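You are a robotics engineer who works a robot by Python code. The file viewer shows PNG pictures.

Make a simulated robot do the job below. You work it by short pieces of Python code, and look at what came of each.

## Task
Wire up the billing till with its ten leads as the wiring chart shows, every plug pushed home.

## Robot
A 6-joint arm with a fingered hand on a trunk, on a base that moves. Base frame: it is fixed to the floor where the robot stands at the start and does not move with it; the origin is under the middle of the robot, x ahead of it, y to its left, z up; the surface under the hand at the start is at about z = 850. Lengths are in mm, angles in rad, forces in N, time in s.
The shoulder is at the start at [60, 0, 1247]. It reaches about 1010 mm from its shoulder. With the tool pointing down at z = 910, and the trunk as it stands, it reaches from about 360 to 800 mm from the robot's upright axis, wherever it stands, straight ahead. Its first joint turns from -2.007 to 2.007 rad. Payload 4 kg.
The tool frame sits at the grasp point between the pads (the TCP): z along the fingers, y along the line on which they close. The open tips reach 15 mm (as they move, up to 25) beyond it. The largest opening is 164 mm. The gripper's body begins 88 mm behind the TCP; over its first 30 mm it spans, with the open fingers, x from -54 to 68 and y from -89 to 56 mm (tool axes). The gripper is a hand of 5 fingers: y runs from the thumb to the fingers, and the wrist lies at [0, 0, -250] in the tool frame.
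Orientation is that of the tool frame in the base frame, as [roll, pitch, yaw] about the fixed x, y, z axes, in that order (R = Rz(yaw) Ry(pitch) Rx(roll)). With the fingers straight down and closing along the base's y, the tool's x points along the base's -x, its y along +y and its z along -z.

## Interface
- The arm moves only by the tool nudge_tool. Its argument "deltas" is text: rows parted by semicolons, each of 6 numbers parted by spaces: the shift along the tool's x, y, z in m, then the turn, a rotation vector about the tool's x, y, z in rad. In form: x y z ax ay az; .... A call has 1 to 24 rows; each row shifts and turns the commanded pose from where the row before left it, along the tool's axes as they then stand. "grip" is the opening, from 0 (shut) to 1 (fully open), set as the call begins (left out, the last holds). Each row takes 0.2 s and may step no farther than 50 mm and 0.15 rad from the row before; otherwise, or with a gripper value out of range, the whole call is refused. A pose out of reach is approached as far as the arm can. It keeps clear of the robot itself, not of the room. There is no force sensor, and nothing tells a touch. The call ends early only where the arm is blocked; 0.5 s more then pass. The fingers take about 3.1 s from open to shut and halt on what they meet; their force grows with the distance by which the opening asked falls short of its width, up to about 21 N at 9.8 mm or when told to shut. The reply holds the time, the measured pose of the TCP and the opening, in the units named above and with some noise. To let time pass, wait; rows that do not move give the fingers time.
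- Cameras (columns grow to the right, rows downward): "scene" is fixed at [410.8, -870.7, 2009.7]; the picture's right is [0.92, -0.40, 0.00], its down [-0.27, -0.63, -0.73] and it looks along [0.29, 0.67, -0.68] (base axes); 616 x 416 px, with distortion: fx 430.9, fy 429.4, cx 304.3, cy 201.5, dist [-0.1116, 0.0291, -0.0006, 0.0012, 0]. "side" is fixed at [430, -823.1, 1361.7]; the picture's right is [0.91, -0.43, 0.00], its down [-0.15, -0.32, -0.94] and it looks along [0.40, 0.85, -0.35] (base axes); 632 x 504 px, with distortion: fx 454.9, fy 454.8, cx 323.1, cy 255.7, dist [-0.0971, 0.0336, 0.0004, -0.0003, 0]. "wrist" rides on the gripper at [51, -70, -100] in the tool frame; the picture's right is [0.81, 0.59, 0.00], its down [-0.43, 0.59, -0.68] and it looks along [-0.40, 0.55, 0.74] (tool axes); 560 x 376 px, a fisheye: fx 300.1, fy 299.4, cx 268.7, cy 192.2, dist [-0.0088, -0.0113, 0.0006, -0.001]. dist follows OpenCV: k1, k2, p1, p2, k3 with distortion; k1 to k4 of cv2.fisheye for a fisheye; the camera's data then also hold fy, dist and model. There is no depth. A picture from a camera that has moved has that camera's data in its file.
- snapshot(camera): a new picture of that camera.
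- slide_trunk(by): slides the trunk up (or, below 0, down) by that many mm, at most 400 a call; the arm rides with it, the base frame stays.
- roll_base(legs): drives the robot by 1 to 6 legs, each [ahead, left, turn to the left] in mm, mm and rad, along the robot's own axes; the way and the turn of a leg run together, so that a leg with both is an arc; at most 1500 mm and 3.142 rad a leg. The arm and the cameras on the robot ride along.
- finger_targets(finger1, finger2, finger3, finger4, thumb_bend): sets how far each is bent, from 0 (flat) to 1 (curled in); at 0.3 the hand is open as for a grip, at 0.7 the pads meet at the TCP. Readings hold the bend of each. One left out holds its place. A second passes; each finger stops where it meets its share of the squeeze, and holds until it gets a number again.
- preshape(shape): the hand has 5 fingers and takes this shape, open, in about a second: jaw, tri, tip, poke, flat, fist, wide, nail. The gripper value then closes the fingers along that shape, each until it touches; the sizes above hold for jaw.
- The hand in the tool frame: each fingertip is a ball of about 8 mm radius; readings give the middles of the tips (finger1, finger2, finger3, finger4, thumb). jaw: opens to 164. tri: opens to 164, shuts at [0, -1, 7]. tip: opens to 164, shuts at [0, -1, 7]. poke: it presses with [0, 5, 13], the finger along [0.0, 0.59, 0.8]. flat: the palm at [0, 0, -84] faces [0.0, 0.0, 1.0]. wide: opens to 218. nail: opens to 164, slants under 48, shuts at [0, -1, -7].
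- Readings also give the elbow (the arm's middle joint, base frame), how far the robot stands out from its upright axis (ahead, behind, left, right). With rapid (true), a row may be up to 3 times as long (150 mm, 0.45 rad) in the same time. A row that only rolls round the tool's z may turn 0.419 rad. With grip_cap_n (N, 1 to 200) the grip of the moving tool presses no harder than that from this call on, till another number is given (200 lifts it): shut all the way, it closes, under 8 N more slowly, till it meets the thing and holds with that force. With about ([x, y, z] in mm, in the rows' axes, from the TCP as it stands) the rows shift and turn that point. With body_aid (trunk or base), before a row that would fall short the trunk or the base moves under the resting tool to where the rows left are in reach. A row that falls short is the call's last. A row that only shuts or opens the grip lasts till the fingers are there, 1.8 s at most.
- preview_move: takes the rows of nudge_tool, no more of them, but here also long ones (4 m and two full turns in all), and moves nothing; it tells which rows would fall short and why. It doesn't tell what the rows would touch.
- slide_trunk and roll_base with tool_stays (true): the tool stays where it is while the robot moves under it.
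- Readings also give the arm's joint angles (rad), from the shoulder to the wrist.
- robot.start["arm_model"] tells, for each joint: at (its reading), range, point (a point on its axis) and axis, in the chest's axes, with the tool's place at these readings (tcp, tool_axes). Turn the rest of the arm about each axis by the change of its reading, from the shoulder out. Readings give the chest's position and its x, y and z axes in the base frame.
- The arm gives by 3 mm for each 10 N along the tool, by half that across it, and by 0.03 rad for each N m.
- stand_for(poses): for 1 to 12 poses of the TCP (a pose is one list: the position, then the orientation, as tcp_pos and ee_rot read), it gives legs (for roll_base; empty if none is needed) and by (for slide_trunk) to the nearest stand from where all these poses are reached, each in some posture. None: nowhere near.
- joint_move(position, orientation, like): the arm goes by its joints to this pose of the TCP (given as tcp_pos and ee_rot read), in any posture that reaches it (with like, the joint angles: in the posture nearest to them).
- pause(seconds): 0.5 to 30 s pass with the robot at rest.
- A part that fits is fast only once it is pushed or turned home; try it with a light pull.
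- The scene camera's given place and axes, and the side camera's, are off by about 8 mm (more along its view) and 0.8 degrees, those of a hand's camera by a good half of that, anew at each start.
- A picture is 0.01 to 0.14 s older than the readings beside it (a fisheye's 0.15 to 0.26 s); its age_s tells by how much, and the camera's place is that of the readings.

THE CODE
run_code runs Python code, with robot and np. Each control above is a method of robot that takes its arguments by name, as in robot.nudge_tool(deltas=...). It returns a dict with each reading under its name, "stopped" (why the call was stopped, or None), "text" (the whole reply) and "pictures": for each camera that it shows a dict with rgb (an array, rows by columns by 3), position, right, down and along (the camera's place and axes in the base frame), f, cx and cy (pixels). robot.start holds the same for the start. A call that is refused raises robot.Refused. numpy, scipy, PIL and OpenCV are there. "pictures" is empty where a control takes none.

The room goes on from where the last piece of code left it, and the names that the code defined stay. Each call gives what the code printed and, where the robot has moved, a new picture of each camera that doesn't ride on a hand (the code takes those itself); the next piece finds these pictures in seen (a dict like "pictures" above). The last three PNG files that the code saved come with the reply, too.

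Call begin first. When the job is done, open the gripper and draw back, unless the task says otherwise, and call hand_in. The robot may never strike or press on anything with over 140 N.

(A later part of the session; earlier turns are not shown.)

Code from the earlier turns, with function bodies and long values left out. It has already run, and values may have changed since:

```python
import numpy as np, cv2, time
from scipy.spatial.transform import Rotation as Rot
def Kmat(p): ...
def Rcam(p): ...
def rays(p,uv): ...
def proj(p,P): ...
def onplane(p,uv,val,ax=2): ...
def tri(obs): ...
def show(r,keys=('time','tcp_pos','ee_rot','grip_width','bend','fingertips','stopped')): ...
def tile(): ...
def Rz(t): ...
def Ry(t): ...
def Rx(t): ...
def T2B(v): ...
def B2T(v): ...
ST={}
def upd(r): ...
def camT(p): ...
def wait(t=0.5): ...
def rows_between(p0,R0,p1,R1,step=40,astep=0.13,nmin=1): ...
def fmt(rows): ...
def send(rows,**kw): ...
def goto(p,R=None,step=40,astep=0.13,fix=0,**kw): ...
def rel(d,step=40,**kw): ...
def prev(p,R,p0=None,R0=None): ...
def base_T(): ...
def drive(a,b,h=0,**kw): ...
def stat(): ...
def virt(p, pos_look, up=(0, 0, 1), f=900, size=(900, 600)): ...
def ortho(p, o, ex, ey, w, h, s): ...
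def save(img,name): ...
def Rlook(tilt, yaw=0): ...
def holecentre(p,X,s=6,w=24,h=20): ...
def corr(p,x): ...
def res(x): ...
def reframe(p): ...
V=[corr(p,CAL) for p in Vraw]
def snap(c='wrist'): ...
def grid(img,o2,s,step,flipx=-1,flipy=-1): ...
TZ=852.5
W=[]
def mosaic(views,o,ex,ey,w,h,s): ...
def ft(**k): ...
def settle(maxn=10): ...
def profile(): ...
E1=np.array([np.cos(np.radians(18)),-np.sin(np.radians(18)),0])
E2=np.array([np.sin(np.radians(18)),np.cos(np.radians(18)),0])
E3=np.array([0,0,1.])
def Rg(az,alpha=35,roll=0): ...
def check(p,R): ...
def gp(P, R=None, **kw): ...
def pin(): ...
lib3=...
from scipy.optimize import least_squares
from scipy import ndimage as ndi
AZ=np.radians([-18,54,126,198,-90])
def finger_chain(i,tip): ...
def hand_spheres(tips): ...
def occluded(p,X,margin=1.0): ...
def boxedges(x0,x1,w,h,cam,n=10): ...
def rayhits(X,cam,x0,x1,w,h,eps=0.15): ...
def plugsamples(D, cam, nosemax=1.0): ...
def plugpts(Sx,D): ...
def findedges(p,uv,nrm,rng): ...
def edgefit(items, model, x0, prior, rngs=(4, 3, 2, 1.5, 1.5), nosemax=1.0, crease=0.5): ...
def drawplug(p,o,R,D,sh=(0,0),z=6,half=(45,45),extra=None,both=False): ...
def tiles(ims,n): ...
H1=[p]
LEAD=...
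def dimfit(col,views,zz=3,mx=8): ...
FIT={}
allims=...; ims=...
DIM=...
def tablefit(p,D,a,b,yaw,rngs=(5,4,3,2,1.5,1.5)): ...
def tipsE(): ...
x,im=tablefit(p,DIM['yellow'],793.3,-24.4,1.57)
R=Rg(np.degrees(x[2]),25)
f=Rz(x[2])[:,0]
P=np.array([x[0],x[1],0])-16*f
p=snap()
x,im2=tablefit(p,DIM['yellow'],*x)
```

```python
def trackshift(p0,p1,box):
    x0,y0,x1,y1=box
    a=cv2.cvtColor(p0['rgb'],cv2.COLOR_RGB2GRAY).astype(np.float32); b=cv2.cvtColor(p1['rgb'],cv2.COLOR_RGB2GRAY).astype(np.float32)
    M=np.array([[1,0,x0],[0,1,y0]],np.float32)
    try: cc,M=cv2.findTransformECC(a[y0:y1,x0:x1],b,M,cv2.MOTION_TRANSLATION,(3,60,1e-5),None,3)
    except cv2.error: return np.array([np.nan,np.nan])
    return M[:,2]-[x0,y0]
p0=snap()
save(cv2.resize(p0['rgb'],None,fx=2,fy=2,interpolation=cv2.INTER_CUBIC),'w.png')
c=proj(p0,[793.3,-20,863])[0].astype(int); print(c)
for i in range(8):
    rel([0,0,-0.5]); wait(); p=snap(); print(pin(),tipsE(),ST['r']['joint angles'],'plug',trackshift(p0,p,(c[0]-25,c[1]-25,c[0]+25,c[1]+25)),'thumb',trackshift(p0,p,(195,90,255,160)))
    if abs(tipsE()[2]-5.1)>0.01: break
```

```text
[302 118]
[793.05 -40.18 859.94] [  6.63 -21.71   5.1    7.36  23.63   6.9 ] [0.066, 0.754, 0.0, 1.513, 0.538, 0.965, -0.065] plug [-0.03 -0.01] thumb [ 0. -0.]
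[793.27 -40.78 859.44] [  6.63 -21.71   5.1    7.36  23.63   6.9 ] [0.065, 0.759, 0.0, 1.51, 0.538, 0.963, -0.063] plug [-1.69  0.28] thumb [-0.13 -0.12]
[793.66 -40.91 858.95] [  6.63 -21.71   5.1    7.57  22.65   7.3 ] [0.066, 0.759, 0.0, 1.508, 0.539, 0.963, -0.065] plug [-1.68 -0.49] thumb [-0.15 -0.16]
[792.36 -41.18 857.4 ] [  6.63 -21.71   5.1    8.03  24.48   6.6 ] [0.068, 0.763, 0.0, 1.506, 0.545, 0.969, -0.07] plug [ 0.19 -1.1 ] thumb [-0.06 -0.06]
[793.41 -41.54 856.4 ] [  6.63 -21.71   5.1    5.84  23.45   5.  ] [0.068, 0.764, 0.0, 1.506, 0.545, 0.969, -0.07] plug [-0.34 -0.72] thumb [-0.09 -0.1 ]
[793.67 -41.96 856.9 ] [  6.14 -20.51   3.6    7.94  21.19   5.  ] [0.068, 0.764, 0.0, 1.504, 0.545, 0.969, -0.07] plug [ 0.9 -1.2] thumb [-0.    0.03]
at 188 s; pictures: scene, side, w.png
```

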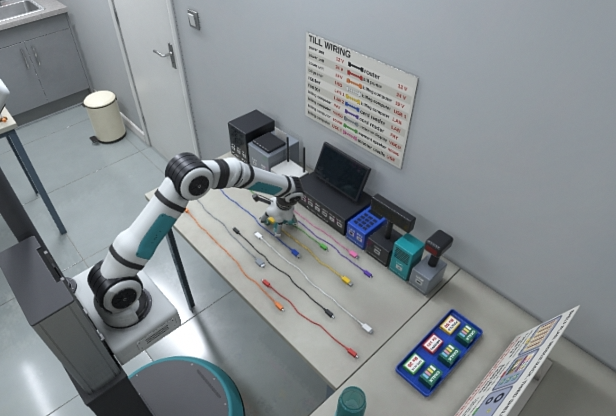

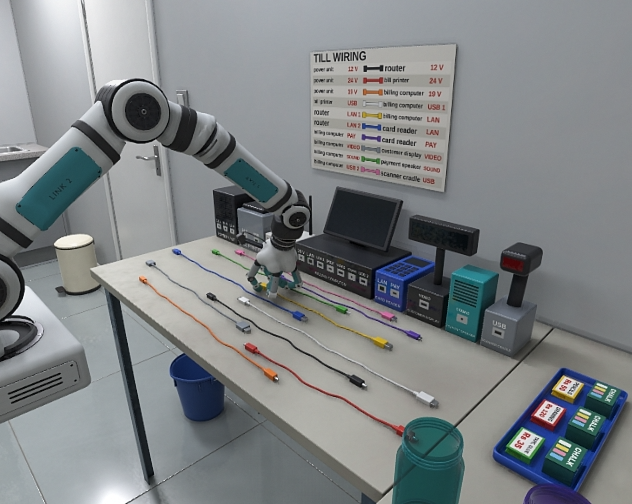

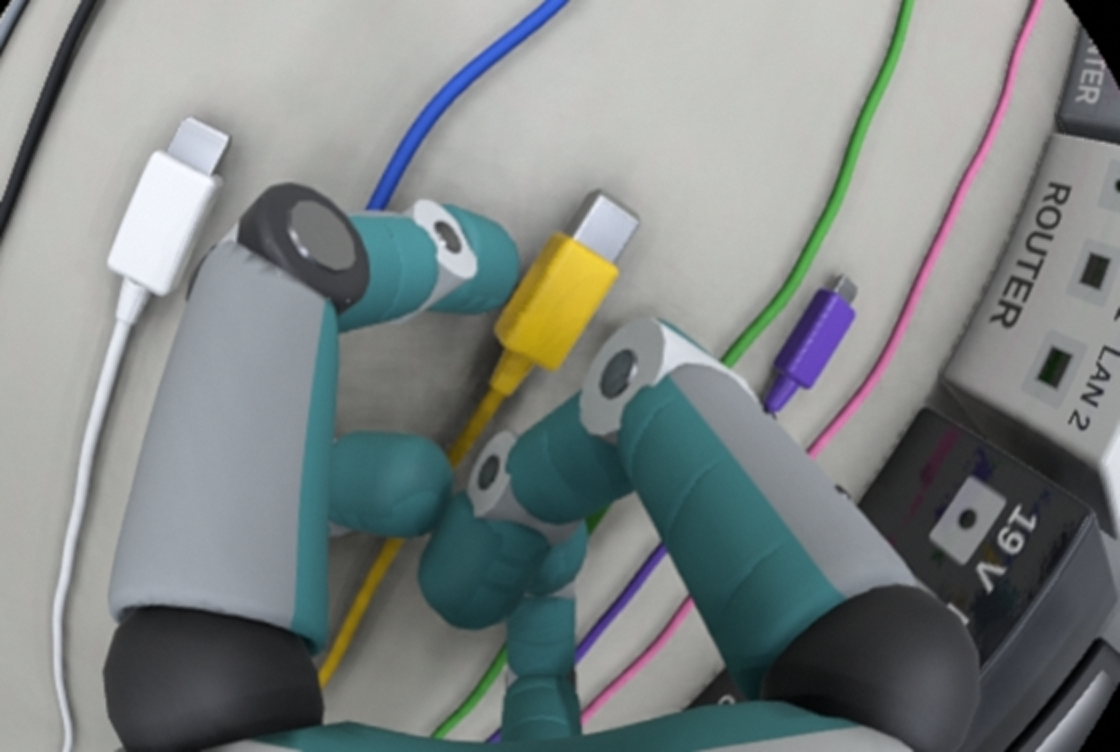

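```python
rel([0,0,2.5]); wait(); pa=snap(); print(pin(),tipsE())
r=ft(finger2=0.75,thumb_bend=0.75); print(r['bend'],tipsE(),r['grip_width']); r=settle(); print(r['bend'],tipsE(),r['grip_width']); pb=snap()
rel([0,0,15],step=5); wait(); pc=snap(); print(ST['r']['bend'],tipsE())
rel([0,0,25],step=8); wait(); pd=snap(); print(ST['r']['bend'],tipsE())
def crop(p,z=3,box=(200,60,380,230)): return cv2.resize(p['rgb'][box[1]:box[3],box[0]:box[2]],None,fx=z,fy=z,interpolation=cv2.INTER_CUBIC)
save(tiles([crop(q) for q in (pa,pb,pc,pd)],2),'w.png')
q=snap('side'); c=proj(q,pin())[0].astype(int); save(crop(q,8,(c[0]-60,c[1]-50,c[0]+60,c[1]+40)),'s.png')
```

```text
[794.18 -42.03 858.29] [  5.74 -19.27   3.     8.16  21.16   6.4 ]
[1.0, 0.61, 0.75, 0.75, 0.75] [ 1.   -1.46  2.    6.72 23.   10.9 ] 38.8
[1.0, 0.61, 0.75, 0.75, 0.76] [-0.14 -1.2   2.9   6.72 23.   10.9 ] 39.1
[1.0, 0.6, 0.75, 0.75, 0.78] [-0.21  0.98  2.1   4.02 25.49 10.3 ]
[1.0, 0.6, 0.75, 0.75, 0.78] [-0.21  0.98  2.1   4.02 25.49 10.3 ]
at 195 s; pictures: scene, side, w.png, s.png
```

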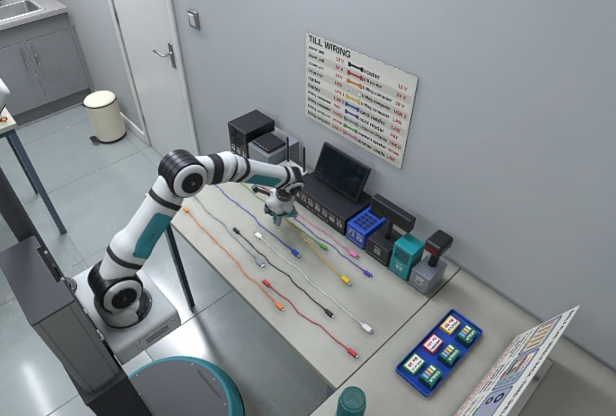

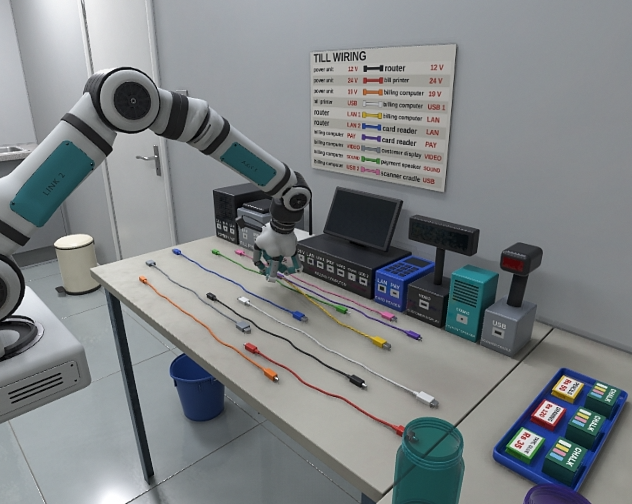

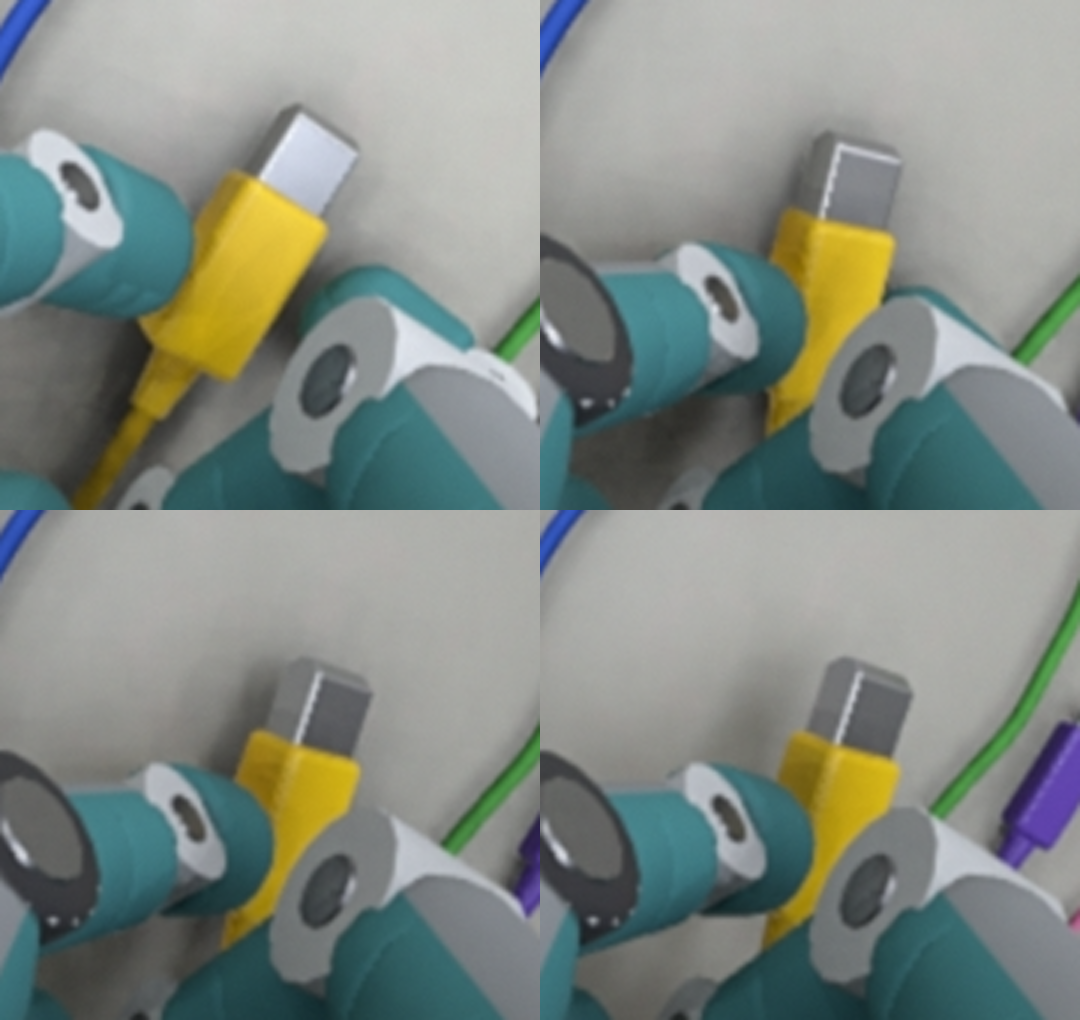

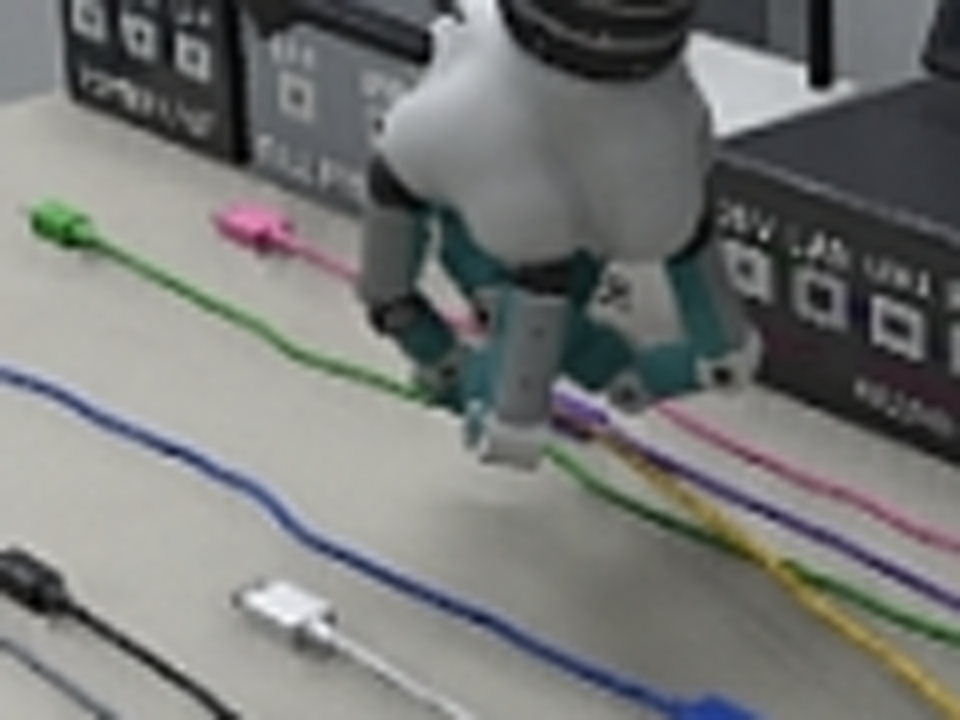

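```python
rel([-6,0,-37],step=10); wait(); pa=snap(); print(pin(),tipsE())
r=ft(thumb_bend=0.70); settle(); print(ST['r']['bend'],tipsE()); pb=snap()
r=ft(finger2=0.6,thumb_bend=0.6); settle(); print(ST['r']['bend'],tipsE()); pc=snap()
rel([0,0,15],step=5); wait(); pd=snap(); print(ST['r']['bend'],tipsE())
save(tiles([crop(q) for q in (pa,pb,pc,pd)],2),'w.png')
```

```text
[788.23 -41.53 863.61] [-0.21  0.98  2.1   6.13 24.81 11.5 ]
[1.0, 0.6, 0.75, 0.75, 0.7] [  3.89 -12.93   8.9    5.53  24.4   11.4 ]
[1.0, 0.6, 0.75, 0.75, 0.61] [  7.79 -23.33   3.6    9.25  27.51   7.  ]
[1.0, 0.6, 0.75, 0.75, 0.61] [  7.79 -23.33   3.6    9.25  27.51   7.  ]
at 203 s; pictures: scene, side, w.png
```

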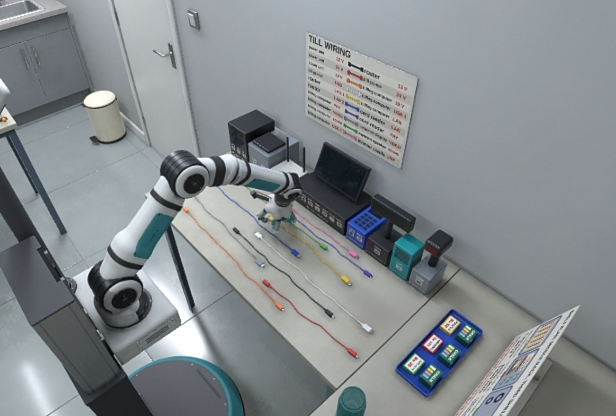

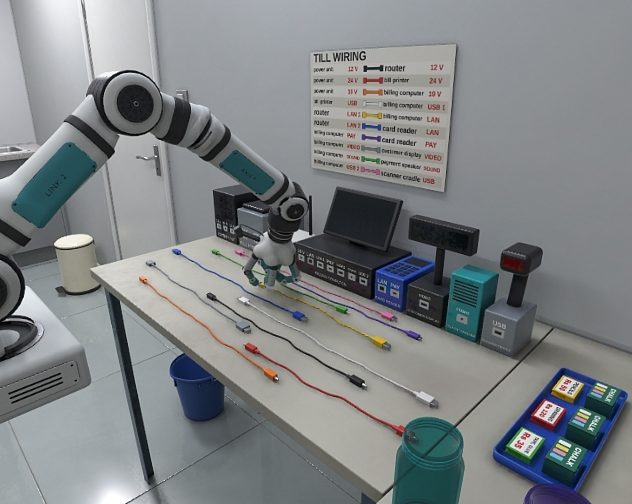

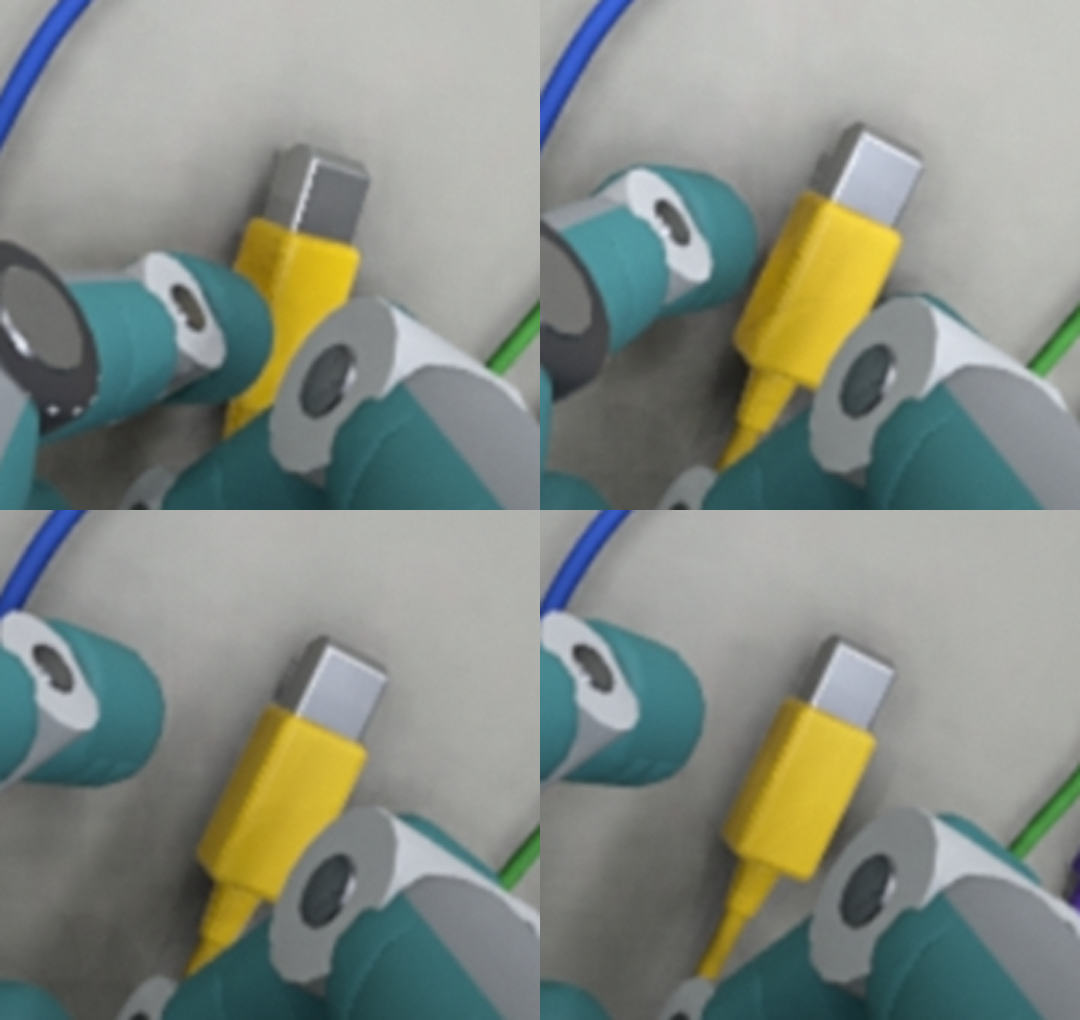

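```python
x,im=tablefit(pd,DIM['yellow'],797,-28,1.62,rngs=(8,6,4,3,2,1.5)); print(x)
ft(finger2=0.62,thumb_bend=0.62); settle()
R=Rg(np.degrees(x[2]),25); f=Rz(x[2])[:,0]; P=np.array([x[0],x[1],0])-17*f
gp(P+[0,0,866],R,fix=1); gp(P+[0,0,859.3],R); wait(); print(pin())
ims=[crop(snap(),2)]
for v in (0.65,0.66,0.67,0.68,0.69,0.70,0.71):
    ft(finger2=v,thumb_bend=min(v,0.68)); wait(); print(v,ST['r']['bend'],tipsE()); ims.append(crop(snap(),2))
rel([0,0,30],step=5); wait(); print(ST['r']['bend'],tipsE()); ims.append(crop(snap(),2))
save(tiles(ims,3),'w.png')
```

```text
[794.61 -24.47   1.7 ]
[797.03 -42.2  858.41]
0.65 [1.0, 0.64, 0.75, 0.75, 0.65] [ 2.69 -8.27 -1.5   7.3  19.61  6.7 ]
0.66 [1.0, 0.61, 0.75, 0.75, 0.83] [ 1.21 -2.44 -2.9  10.4  20.73 10.2 ]
0.67 [1.0, 0.71, 0.75, 0.75, 0.36] [  9.21 -28.66   9.5   -1.34  10.29   2.5 ]
0.68 [1.0, 0.71, 0.75, 0.75, 0.38] [ 11.63 -38.7    8.7   -0.37   9.24   4.8 ]
0.69 [1.0, 0.7, 0.75, 0.75, 0.7] [  7.97 -25.17   9.8   -0.31   9.68   4.5 ]
0.7 [1.0, 0.7, 0.75, 0.75, 0.59] [  9.89 -30.43   6.8    0.44   8.35   6.2 ]
0.71 [1.0, 0.64, 0.75, 0.75, 0.7] [  3.62 -10.49   6.4    8.4   14.61  10.5 ]
[1.0, 0.7, 0.75, 0.75, 0.69] [ 2.64 -6.82  3.1  24.43 -1.42  5.6 ]
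at 222 s; pictures: scene, side, w.png
```

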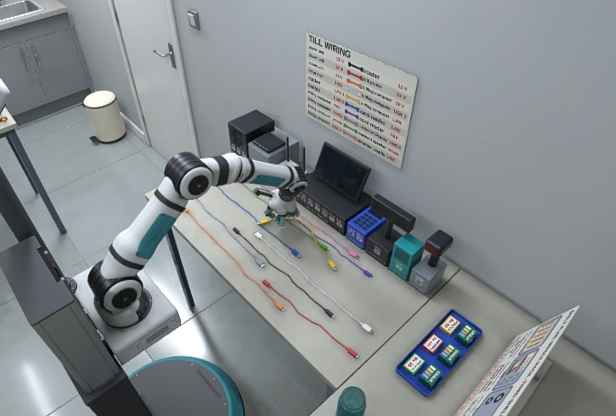

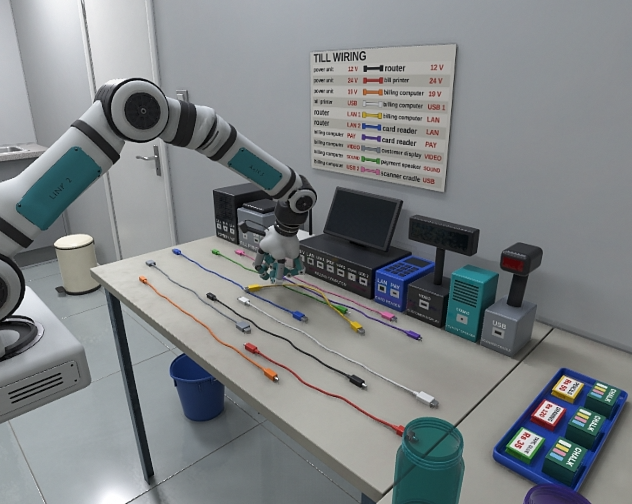

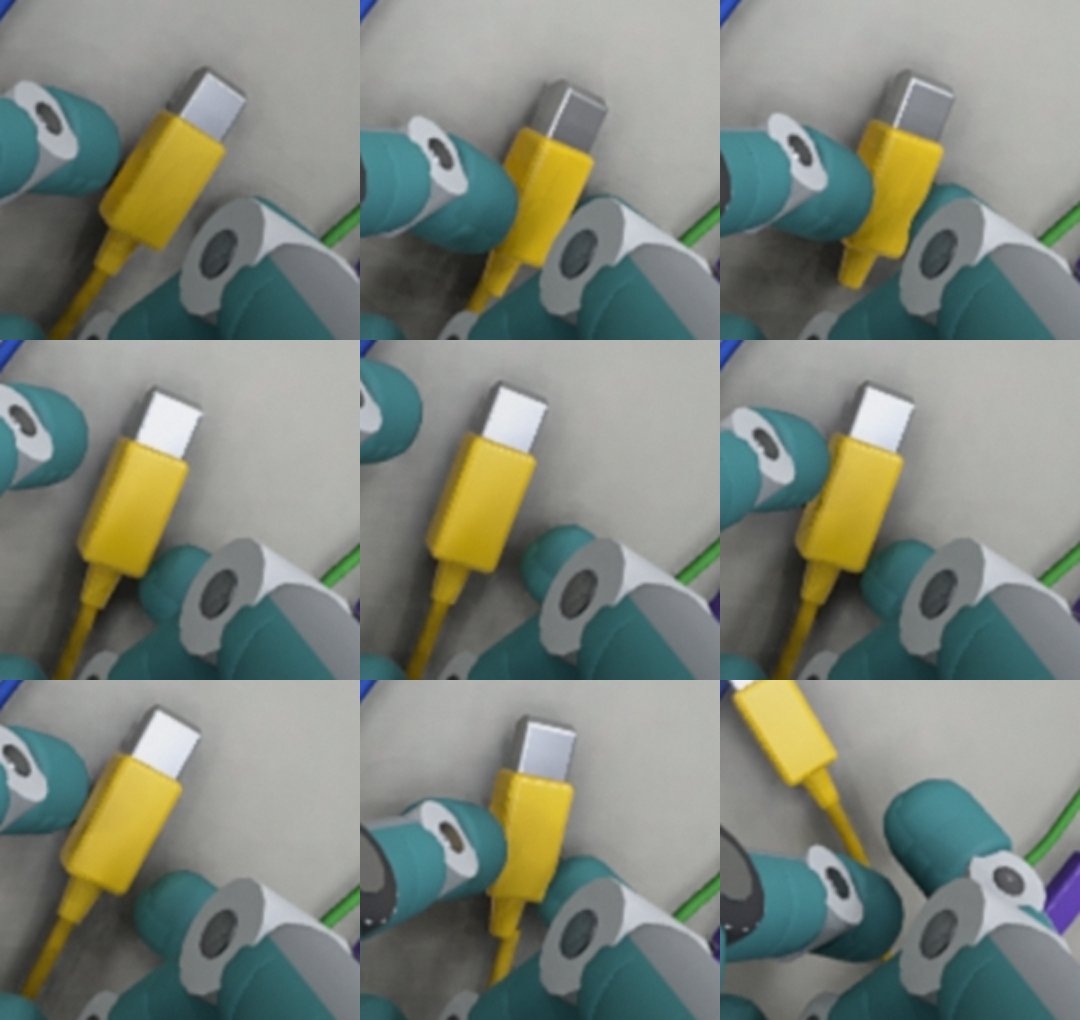

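```python
for i in range(4):
    wait(); print(ST['r']['bend'],tipsE())
p=snap(); save(cv2.resize(p['rgb'],None,fx=2,fy=2,interpolation=cv2.INTER_CUBIC),'w.png')
q=snap('side'); save(crop(q,4,(200,200,440,360)),'s.png')
```

```text
[1.0, 0.7, 0.75, 0.75, 0.69] [ 3.63 -9.23  5.3  24.43 -1.42  5.6 ]
[1.0, 0.7, 0.75, 0.75, 0.69] [ 3.63 -9.23  5.3  24.43 -1.42  5.6 ]
[1.0, 0.7, 0.75, 0.75, 0.69] [ 3.63 -9.23  5.3  24.43 -1.42  5.6 ]
[1.0, 0.7, 0.75, 0.75, 0.69] [ 3.63 -9.23  5.3  24.43 -1.42  5.6 ]
at 224 s; pictures: scene, side, w.png, s.png
```

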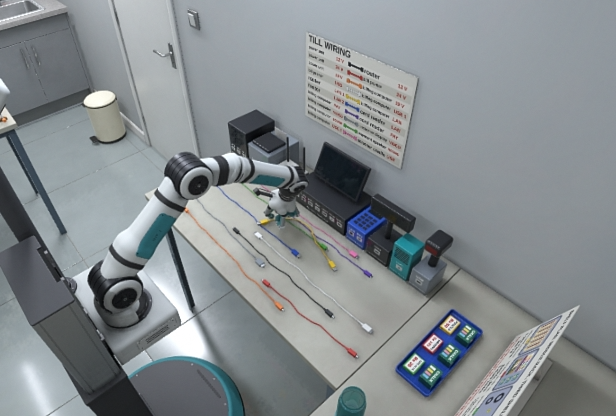

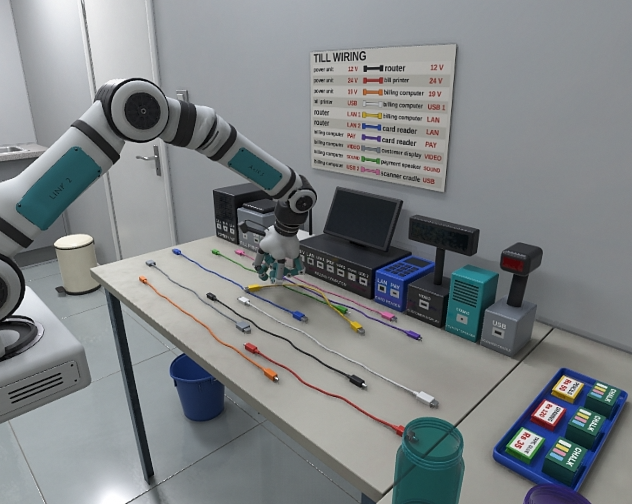

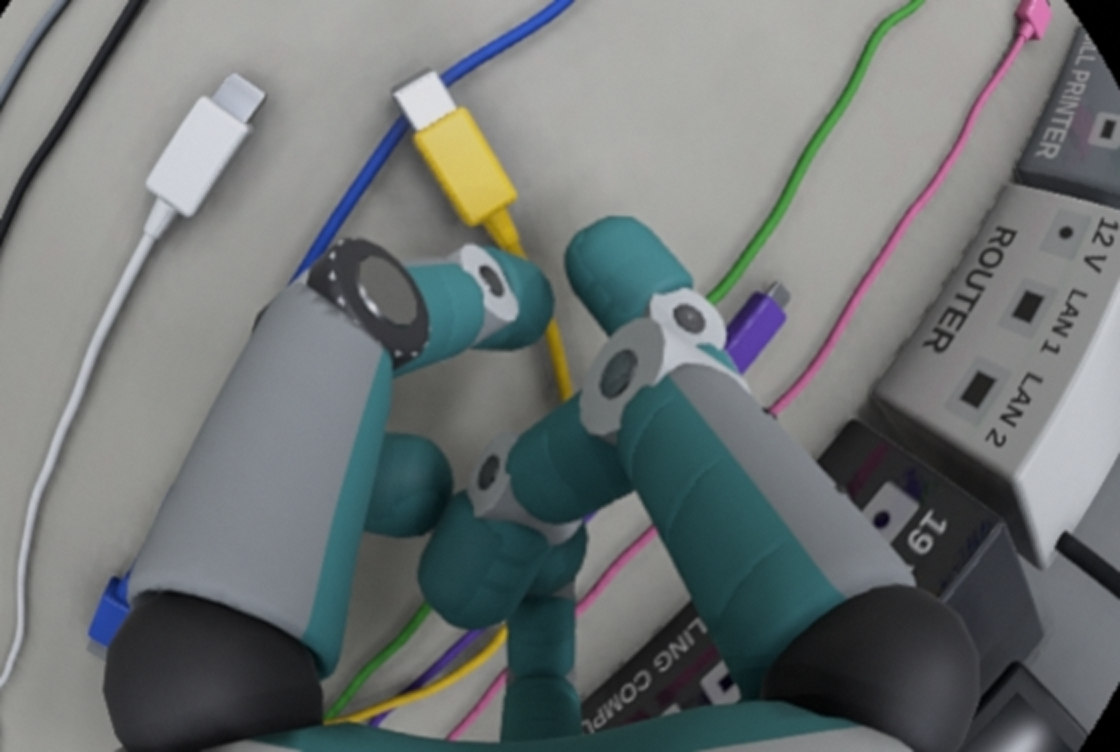

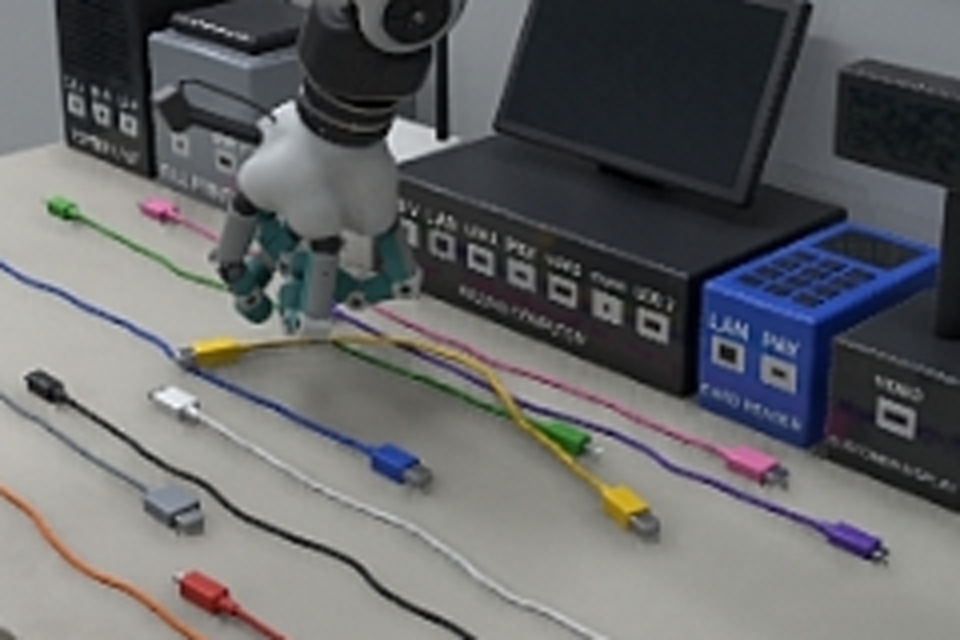

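```python
rel([0,0,50]); 
ft(finger2=0.55,thumb_bend=0.55); settle(); print(ST['r']['bend'],tipsE())
for v in (0.62,0.64,0.65,0.66,0.67,0.68):
    r=ft(finger2=v,thumb_bend=v); print(v,r['time'],ST['r']['bend'],tipsE()); wait(); print('    ',ST['r']['bend'],tipsE()); wait(1); print('    ',ST['r']['bend'],tipsE())
print(r['text'])
```

```text
[1.0, 0.55, 0.75, 0.75, 0.55] [ 11.44 -34.56   4.5   12.17  36.34   7.3 ]
0.62 229.2 [1.0, 0.61, 0.75, 0.75, 0.62] [  6.26 -20.57   4.5    8.25  24.76   6.7 ]
     [1.0, 0.62, 0.75, 0.75, 0.63] [  6.26 -20.57   4.5    6.85  23.57   6.7 ]
     [1.0, 0.62, 0.75, 0.75, 0.63] [  6.26 -20.57   4.5    6.85  23.57   6.7 ]
0.64 231.6 [1.0, 0.64, 0.75, 0.75, 0.65] [  5.63 -16.99   4.9    6.51  20.09   6.9 ]
     [1.0, 0.64, 0.75, 0.75, 0.65] [  5.63 -16.99   4.9    6.51  20.09   6.9 ]
     [1.0, 0.64, 0.75, 0.75, 0.65] [  5.63 -16.99   4.9    6.51  20.09   6.9 ]
0.65 234.0 [1.0, 0.65, 0.75, 0.75, 0.66] [  4.69 -15.72   4.3    6.58  17.6    7.2 ]
     [1.0, 0.65, 0.75, 0.75, 0.66] [  4.69 -15.72   4.3    6.58  17.6    7.2 ]
     [1.0, 0.65, 0.75, 0.75, 0.66] [  4.69 -15.72   4.3    6.58  17.6    7.2 ]
0.66 236.4 [1.0, 0.66, 0.75, 0.75, 0.66] [  4.42 -12.97   4.2    4.57  15.05   7.1 ]
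     [1.0, 0.66, 0.75, 0.75, 0.66] [  4.42 -12.97   4.2    4.57  15.05   7.1 ]
     [1.0, 0.66, 0.75, 0.75, 0.66] [  4.42 -12.97   4.2    4.57  15.05   7.1 ]
0.67 238.8 [1.0, 0.67, 0.75, 0.75, 0.68] [ 3.34 -9.96  3.8   4.37 13.09  6.9 ]
     [1.0, 0.67, 0.75, 0.75, 0.68] [ 3.34 -9.96  3.8   4.37 13.09  6.9 ]
     [1.0, 0.67, 0.75, 0.75, 0.68] [ 3.34 -9.96  3.8   4.37 13.09  6.9 ]
0.68 241.2 [1.0, 0.68, 0.75, 0.75, 0.69] [  3.59 -10.08   3.9    3.35  12.02   7.  ]
     [1.0, 0.68, 0.75, 0.75, 0.69] [  3.59 -10.08   3.9    3.35  12.02   7.  ]
     [1.0, 0.68, 0.75, 0.75, 0.69] [  3.59 -10.08   3.9    3.35  12.02   7.  ]
time: 241.2
tcp_pos: [768.7, 216.7, 943.8]
ee_rot: [-3.0, -0.408, 1.694]
grip_width: 42.2
shape: fingers
bend: [1.0, 0.68, 0.75, 0.75, 0.69]
fingertips: [[-20.5, 5.8, -47.5], [6.9, 10.4, 7.0], [-16.0, 22.4, -30.4], [-25.7, -8.9, -31.3], [0.3, -10.7, 3.9]]
joint angles: [0.061, 0.689, 0.0, 1.401, 0.464, 1.169, -0.068]
elbow: [461.2, 12.8, 1340.1]
trunk travel left (down, up): [-620.0, 370.0]
robot x, y, heading: [161.8, -78.2, 0.36]
stands out: [742.0, 341.0, 317.0, 308.0]
chest position: [162.1, -79.5, 1092.1]
chest axes: [[0.9367, 0.35, -0.002], [-0.35, 0.9367, -0.0008], [0.0016, 0.0014, 1.0]]
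at 243 s; pictures: scene, side
```

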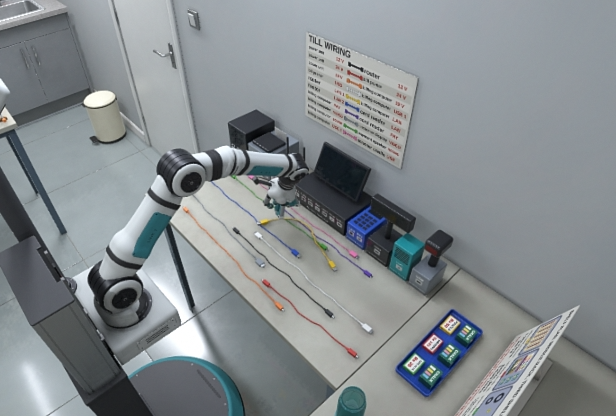

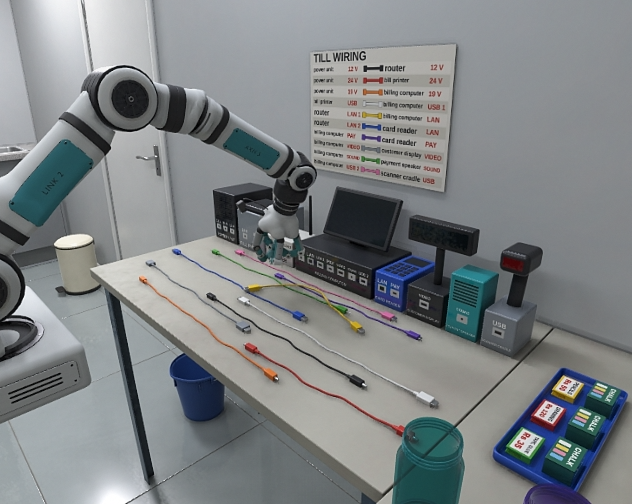

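```python
def pinchshape(o=0.6):
    ft(finger2=0.45,thumb_bend=0.45); settle()
    upd(robot.preshape(shape='jaw')); settle()
    upd(robot.preshape(shape='poke')); settle()
    ft(thumb_bend=0.45); settle(); ft(finger2=0.45); settle(); ft(finger1=1.0); settle()
    ft(finger2=o,thumb_bend=o); settle(); print(ST['r']['bend'],ST['r']['fingertips'])
rel([0,0,30])
pinchshape()
for v in (0.62,0.64,0.66,0.61):
    r=ft(finger2=v,thumb_bend=v); wait(); print(v,ST['r']['bend'],tipsE())
print(onplane(p,[(437/2,120/2),(490/2,215/2)],TZ+11))
```

```text
[1.0, 0.6, 0.75, 0.76, 0.6] [[-20.3, 5.8, -47.6], [17.2, 22.9, 7.6], [-15.9, 21.3, -30.9], [-24.9, -8.3, -31.7], [-0.7, -26.0, 5.0]]
0.62 [1.0, 0.62, 0.75, 0.76, 0.62] [  6.29 -20.67   5.2    6.82  23.67   7.  ]
0.64 [1.0, 0.64, 0.75, 0.76, 0.65] [  6.05 -16.02   5.1    6.6   19.49   6.8 ]
0.66 [1.0, 0.66, 0.75, 0.76, 0.68] [  5.06 -12.97   4.8    4.77  15.43   6.6 ]
0.61 [1.0, 0.61, 0.75, 0.76, 0.62] [  6.29 -21.62   4.     7.63  26.03   7.9 ]
[[753.01 -22.33 863.5 ]
 [777.97 -32.3  863.5 ]]
at 273 s; pictures: scene, side
```

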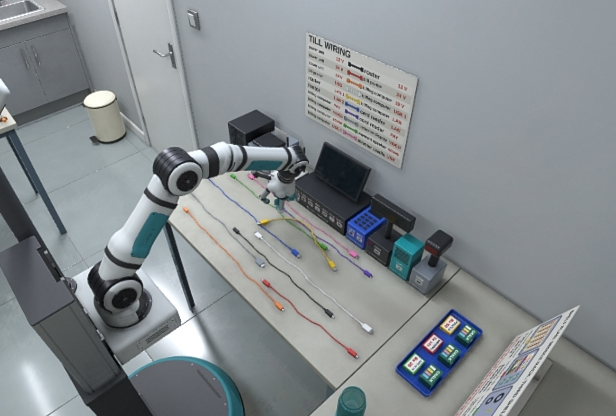

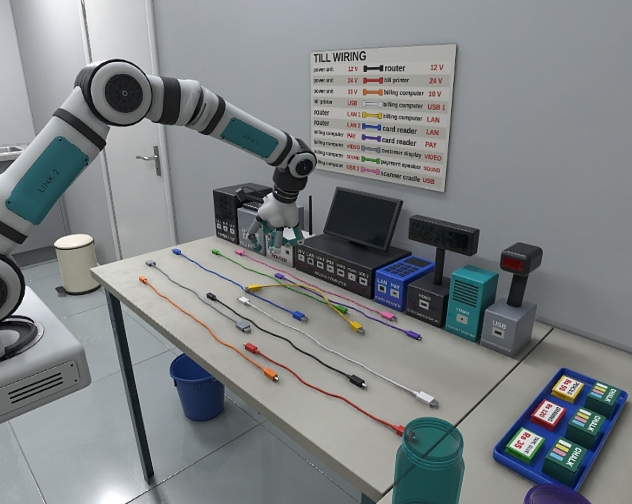

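```python
upd(robot.slide_trunk(by=150,tool_stays=True)); stat()
PIN=5*E1+6*E3
ROLL=-3.5
R=Rg(158,25,ROLL); print((np.array([[5,-15,5],[5,15,6.9]])@np.array([E1,E2,E3]))@R.T)
f=Rz(np.radians(158))[:,0]; P=np.array([753,-22,0])-17*f
if check(P+[0,0,870]-R@PIN,R):
    gp(P+[0,0,940],R); gp(P+[0,0,880],R,fix=1); stat(); wait(); p=snap()
    x,im=tablefit(p,DIM['yellow'],753,-22,np.radians(158),rngs=(8,6,4,3,2,1.5)); print(x)
    save(np.hstack([im,crop(p,2.5,(180,30,400,210))]),'w.png')
```

```text
t 275.6 p [798.42 -49.31 971.7 ] z [-0.05  0.41 -0.91] y [ 0.98 -0.15 -0.13] q [0.061, 0.873, 0.0, 1.419, 0.515, 0.991, -0.175] base [ 126.86 -127.16    0.02] chest 1241.7
[[-11.71 -11.26  -3.33]
 [ -1.2   16.91  -3.22]]
t 279.5 p [777.49 -30.98 882.7 ] z [-0.37  0.21 -0.91] y [ 0.62  0.78 -0.07] q [-0.044, 1.199, 0.0, 1.047, 0.248, 1.276, -0.937] base [ 126.95 -127.19    0.02] chest 1241.7
[753.53 -20.33   2.8 ]
at 280 s; pictures: scene, side, w.png
```

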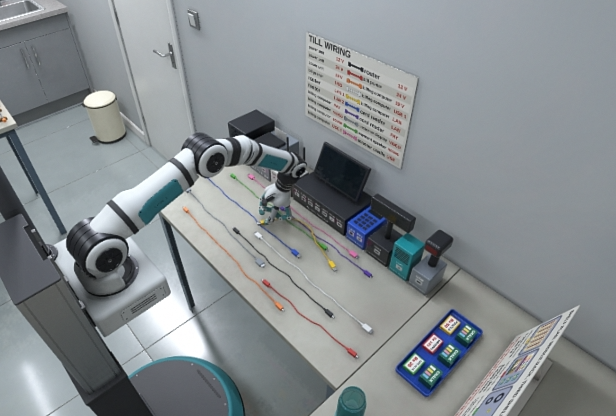

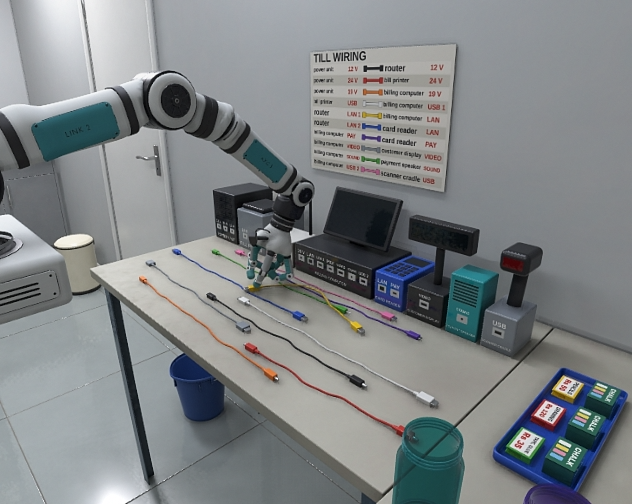

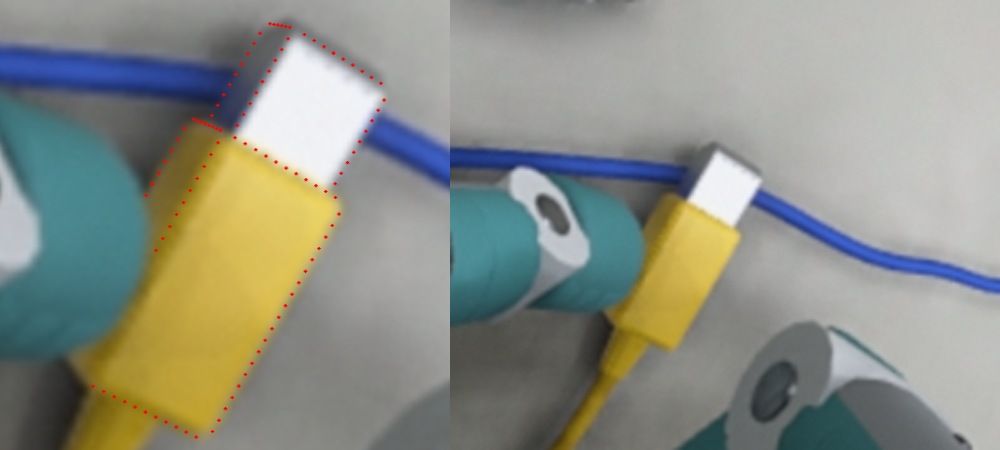

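```python
lib4=r'''
KF=dict(p=ST['p'].copy(),R=ST['R'].copy(),vp=0.5,vr=1e-5,lp=None,lr=None,on=True)
def kfreset():
    KF.update(p=ST['p'].copy(),R=ST['R'].copy(),vp=0.5,vr=1e-5)
def kfupd():
    r=ST['r']
    if np.linalg.norm(ST['p']-KF['p'])>7 or Rot.from_matrix(KF['R'].T@ST['R']).magnitude()>0.05:
        if KF['on']: kfreset()
        return
    if not KF['on']: return
    if r['tcp_pos']!=KF['lp']:
        g=KF['vp']/(KF['vp']+0.6); KF['p']=KF['p']+g*(ST['p']-KF['p']); KF['vp']*=1-g; KF['lp']=r['tcp_pos']
    if r['ee_rot']!=KF['lr']:
        g=KF['vr']/(KF['vr']+1e-5); KF['R']=KF['R']@Rot.from_rotvec(g*Rot.from_matrix(KF['R'].T@ST['R']).as_rotvec()).as_matrix(); KF['vr']*=1-g; KF['lr']=r['ee_rot']
def send(rows,**kw):
    for i in range(0,len(rows),24):
        r=upd(robot.nudge_tool(deltas=fmt(rows[i:i+24]),**kw)); d=0
        for w in rows[i:i+24]:
            KF['p']=KF['p']+KF['R']@w[:3]*1000; KF['R']=KF['R']@Rot.from_rotvec(w[3:]).as_matrix(); d+=np.linalg.norm(w[:3])*1000+np.linalg.norm(w[3:])*200
        KF['vp']+=(0.005*d)**2+0.01; KF['vr']+=(1e-5*d)**2+1e-8
        if r.get('stopped'): kfreset(); break
        kfupd()
    return r
def goto(p,R=None,step=40,astep=0.13,fix=0,**kw):
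    p=np.array(p,float); R=KF['R'] if R is None else R
    r=send(rows_between(KF['p'],KF['R'],p,R,step,astep),**kw)
    for i in range(fix):
        if r.get('stopped'): break
        if np.linalg.norm(KF['p']-p)<0.3 and Rot.from_matrix(KF['R'].T@R).magnitude()<0.004: break
        r=send(rows_between(KF['p'],KF['R'],p,R,step,astep),**kw)
    e=np.linalg.norm(ST['p']-p); ea=Rot.from_matrix(ST['R'].T@R).magnitude()
    if e>6 or ea>0.03: print('goto off by',e,ea); raise RuntimeError(r['text'][-400:])
    return r
def rel(d,step=40,**kw):
    return send(rows_between(KF['p'],KF['R'],KF['p']+np.array(d,float),KF['R'],step),**kw)
def gp(P,R=None,**kw):
    R=KF['R'] if R is None else R
    return goto(np.array(P,float)-R@PIN,R,**kw)
def pin(): return ST['p']+ST['R']@PIN
def pinc(): return KF['p']+KF['R']@PIN
def trunk(by):
    r=upd(robot.slide_trunk(by=float(by),tool_stays=True)); wait(); kfreset(); return r
'''
open('lib4.py','w').write(lib4); exec(lib4)
R=Rg(np.degrees(x[2]),25,ROLL); f=Rz(x[2])[:,0]; P=np.array([x[0],x[1],0])-17*f
gp(P+[0,0,870],R,fix=1); gp(P+[0,0,865],R); gp(P+[0,0,862],R); wait(); print(pin(),pinc(),tipsE())
ims=[crop(snap(),2)]
ft(finger2=0.645,thumb_bend=0.635); wait(); print(ST['r']['bend'],tipsE()); ims.append(crop(snap(),2))
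ft(finger2=0.70,thumb_bend=0.68); print(ST['r']['bend'],tipsE())
for i in range(3):
    wait(); print(ST['r']['bend'],tipsE()); ims.append(crop(snap(),2))
save(tiles(ims,3),'w.png')
```

```text
[769.21 -25.08 862.97] [769.48 -25.87 862.21] [  6.29 -21.62   4.     7.63  26.03   7.9 ]
[1.0, 0.64, 0.75, 0.76, 0.64] [  5.84 -18.61   4.3    6.92  20.44   6.7 ]
[1.0, 0.62, 0.75, 0.76, 0.76] [ 1.58 -4.53  1.5   5.17 18.4  10.4 ]
[1.0, 0.62, 0.75, 0.76, 0.68] [ 1.47 -5.83  1.7   7.12 17.88 11.6 ]
[1.0, 0.62, 0.75, 0.76, 0.68] [ 1.47 -5.83  1.7   7.12 17.88 11.6 ]
[1.0, 0.62, 0.75, 0.76, 0.68] [ 1.47 -5.83  1.7   7.12 17.88 11.6 ]
at 287 s; pictures: scene, side, w.png
```

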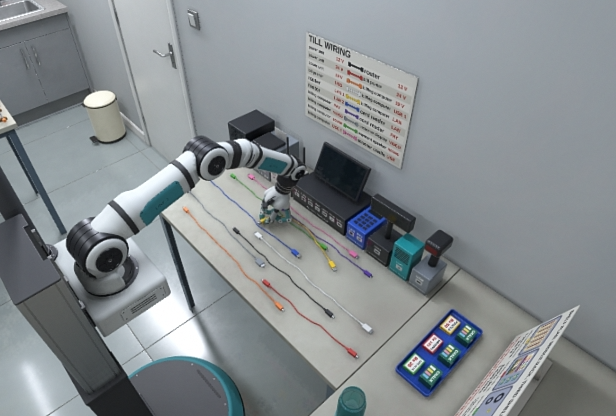

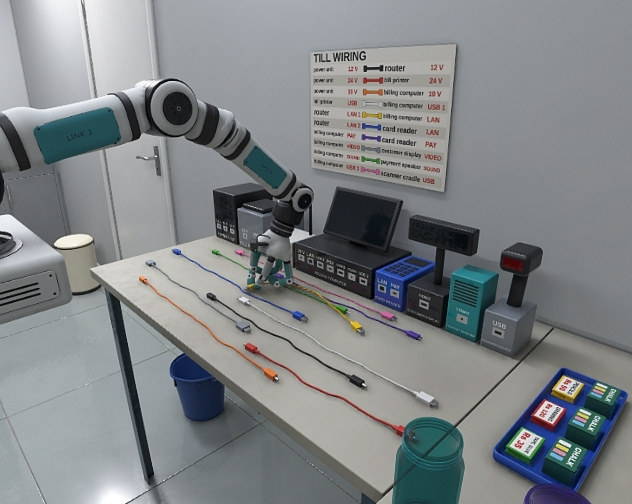

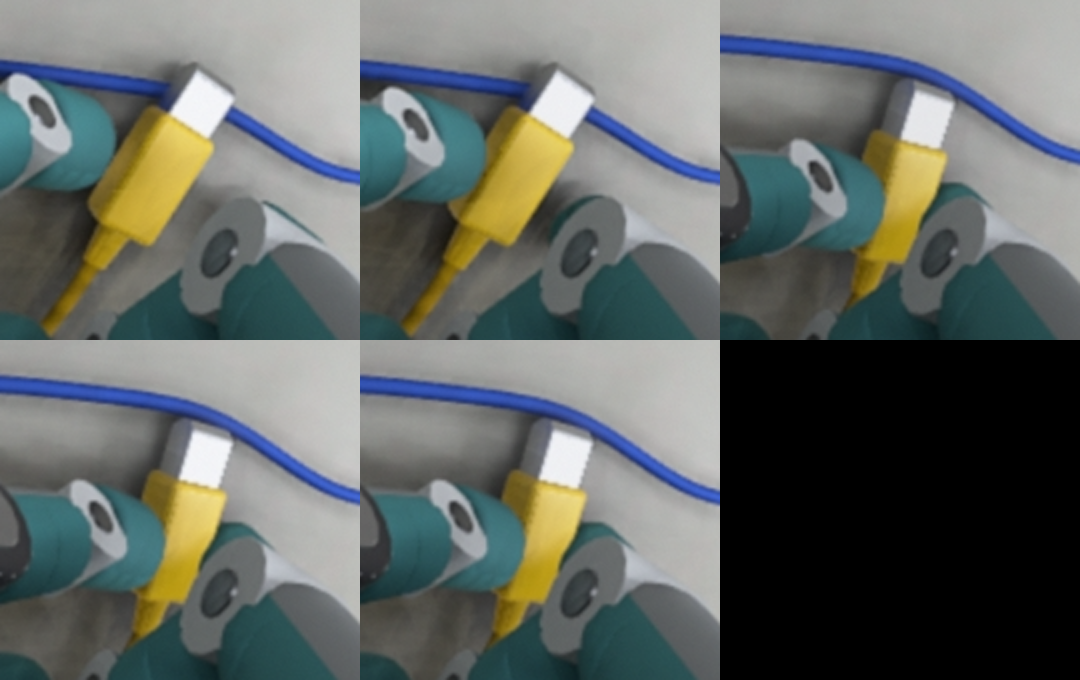

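```python
def Gframe(R): # plug-forward frame of the nominal grasp
    return R@Rg(0,25,ROLL).T
def handfit(p,D,o0,R0,rngs=(6,5,4,3,2,1.5,1.5),sp=(4,3,3),sr=(.15,.15,.15),nosemax=1.0):
    model=lambda x,i:(o0+R0@x[:3],R0@Rot.from_rotvec(x[3:]).as_matrix(),D,np.zeros(2))
    x,so,data=edgefit([p],model,np.zeros(6),lambda x:x/np.r_[sp,sr]*.7,rngs=rngs,nosemax=nosemax)
    o,R,_,_=model(x,0); return o,R,so
def report(p,o,R):
    G=Gframe(p['Rt']); c=p['tcp']+p['Rt']@PIN
    print('front centre rel pinch (f,l,u)',(o-c)@G,'roll,pitch(down+),yaw',np.degrees(Rot.from_matrix(G.T@R).as_euler('xyz')))
rel([0,0,10],step=3); rel([0,0,30],step=6); wait(); p=snap(); print(ST['r']['bend'],tipsE())
G=Gframe(p['Rt']); o0=pin()+G@[15,-7,0]; R0=G@Rot.from_euler('xyz',[20,-10,10],degrees=True).as_matrix()
o,R,so=handfit(p,DIM['yellow'],o0,R0,rngs=(10,8,6,5,4,3,2,1.5)); report(p,o,R)
save(drawplug(p,o,R,DIM['yellow'],z=5,half=(55,55),both=True),'w.png')
```

```text
[1.0, 0.61, 0.75, 0.76, 0.78] [ 1.07 -4.91  1.4   9.63 18.27 12.8 ]
front centre rel pinch (f,l,u) [14.07 -3.4   2.02] roll,pitch(down+),yaw [31.14 11.04  3.49]
at 290 s; pictures: scene, side, w.png
```

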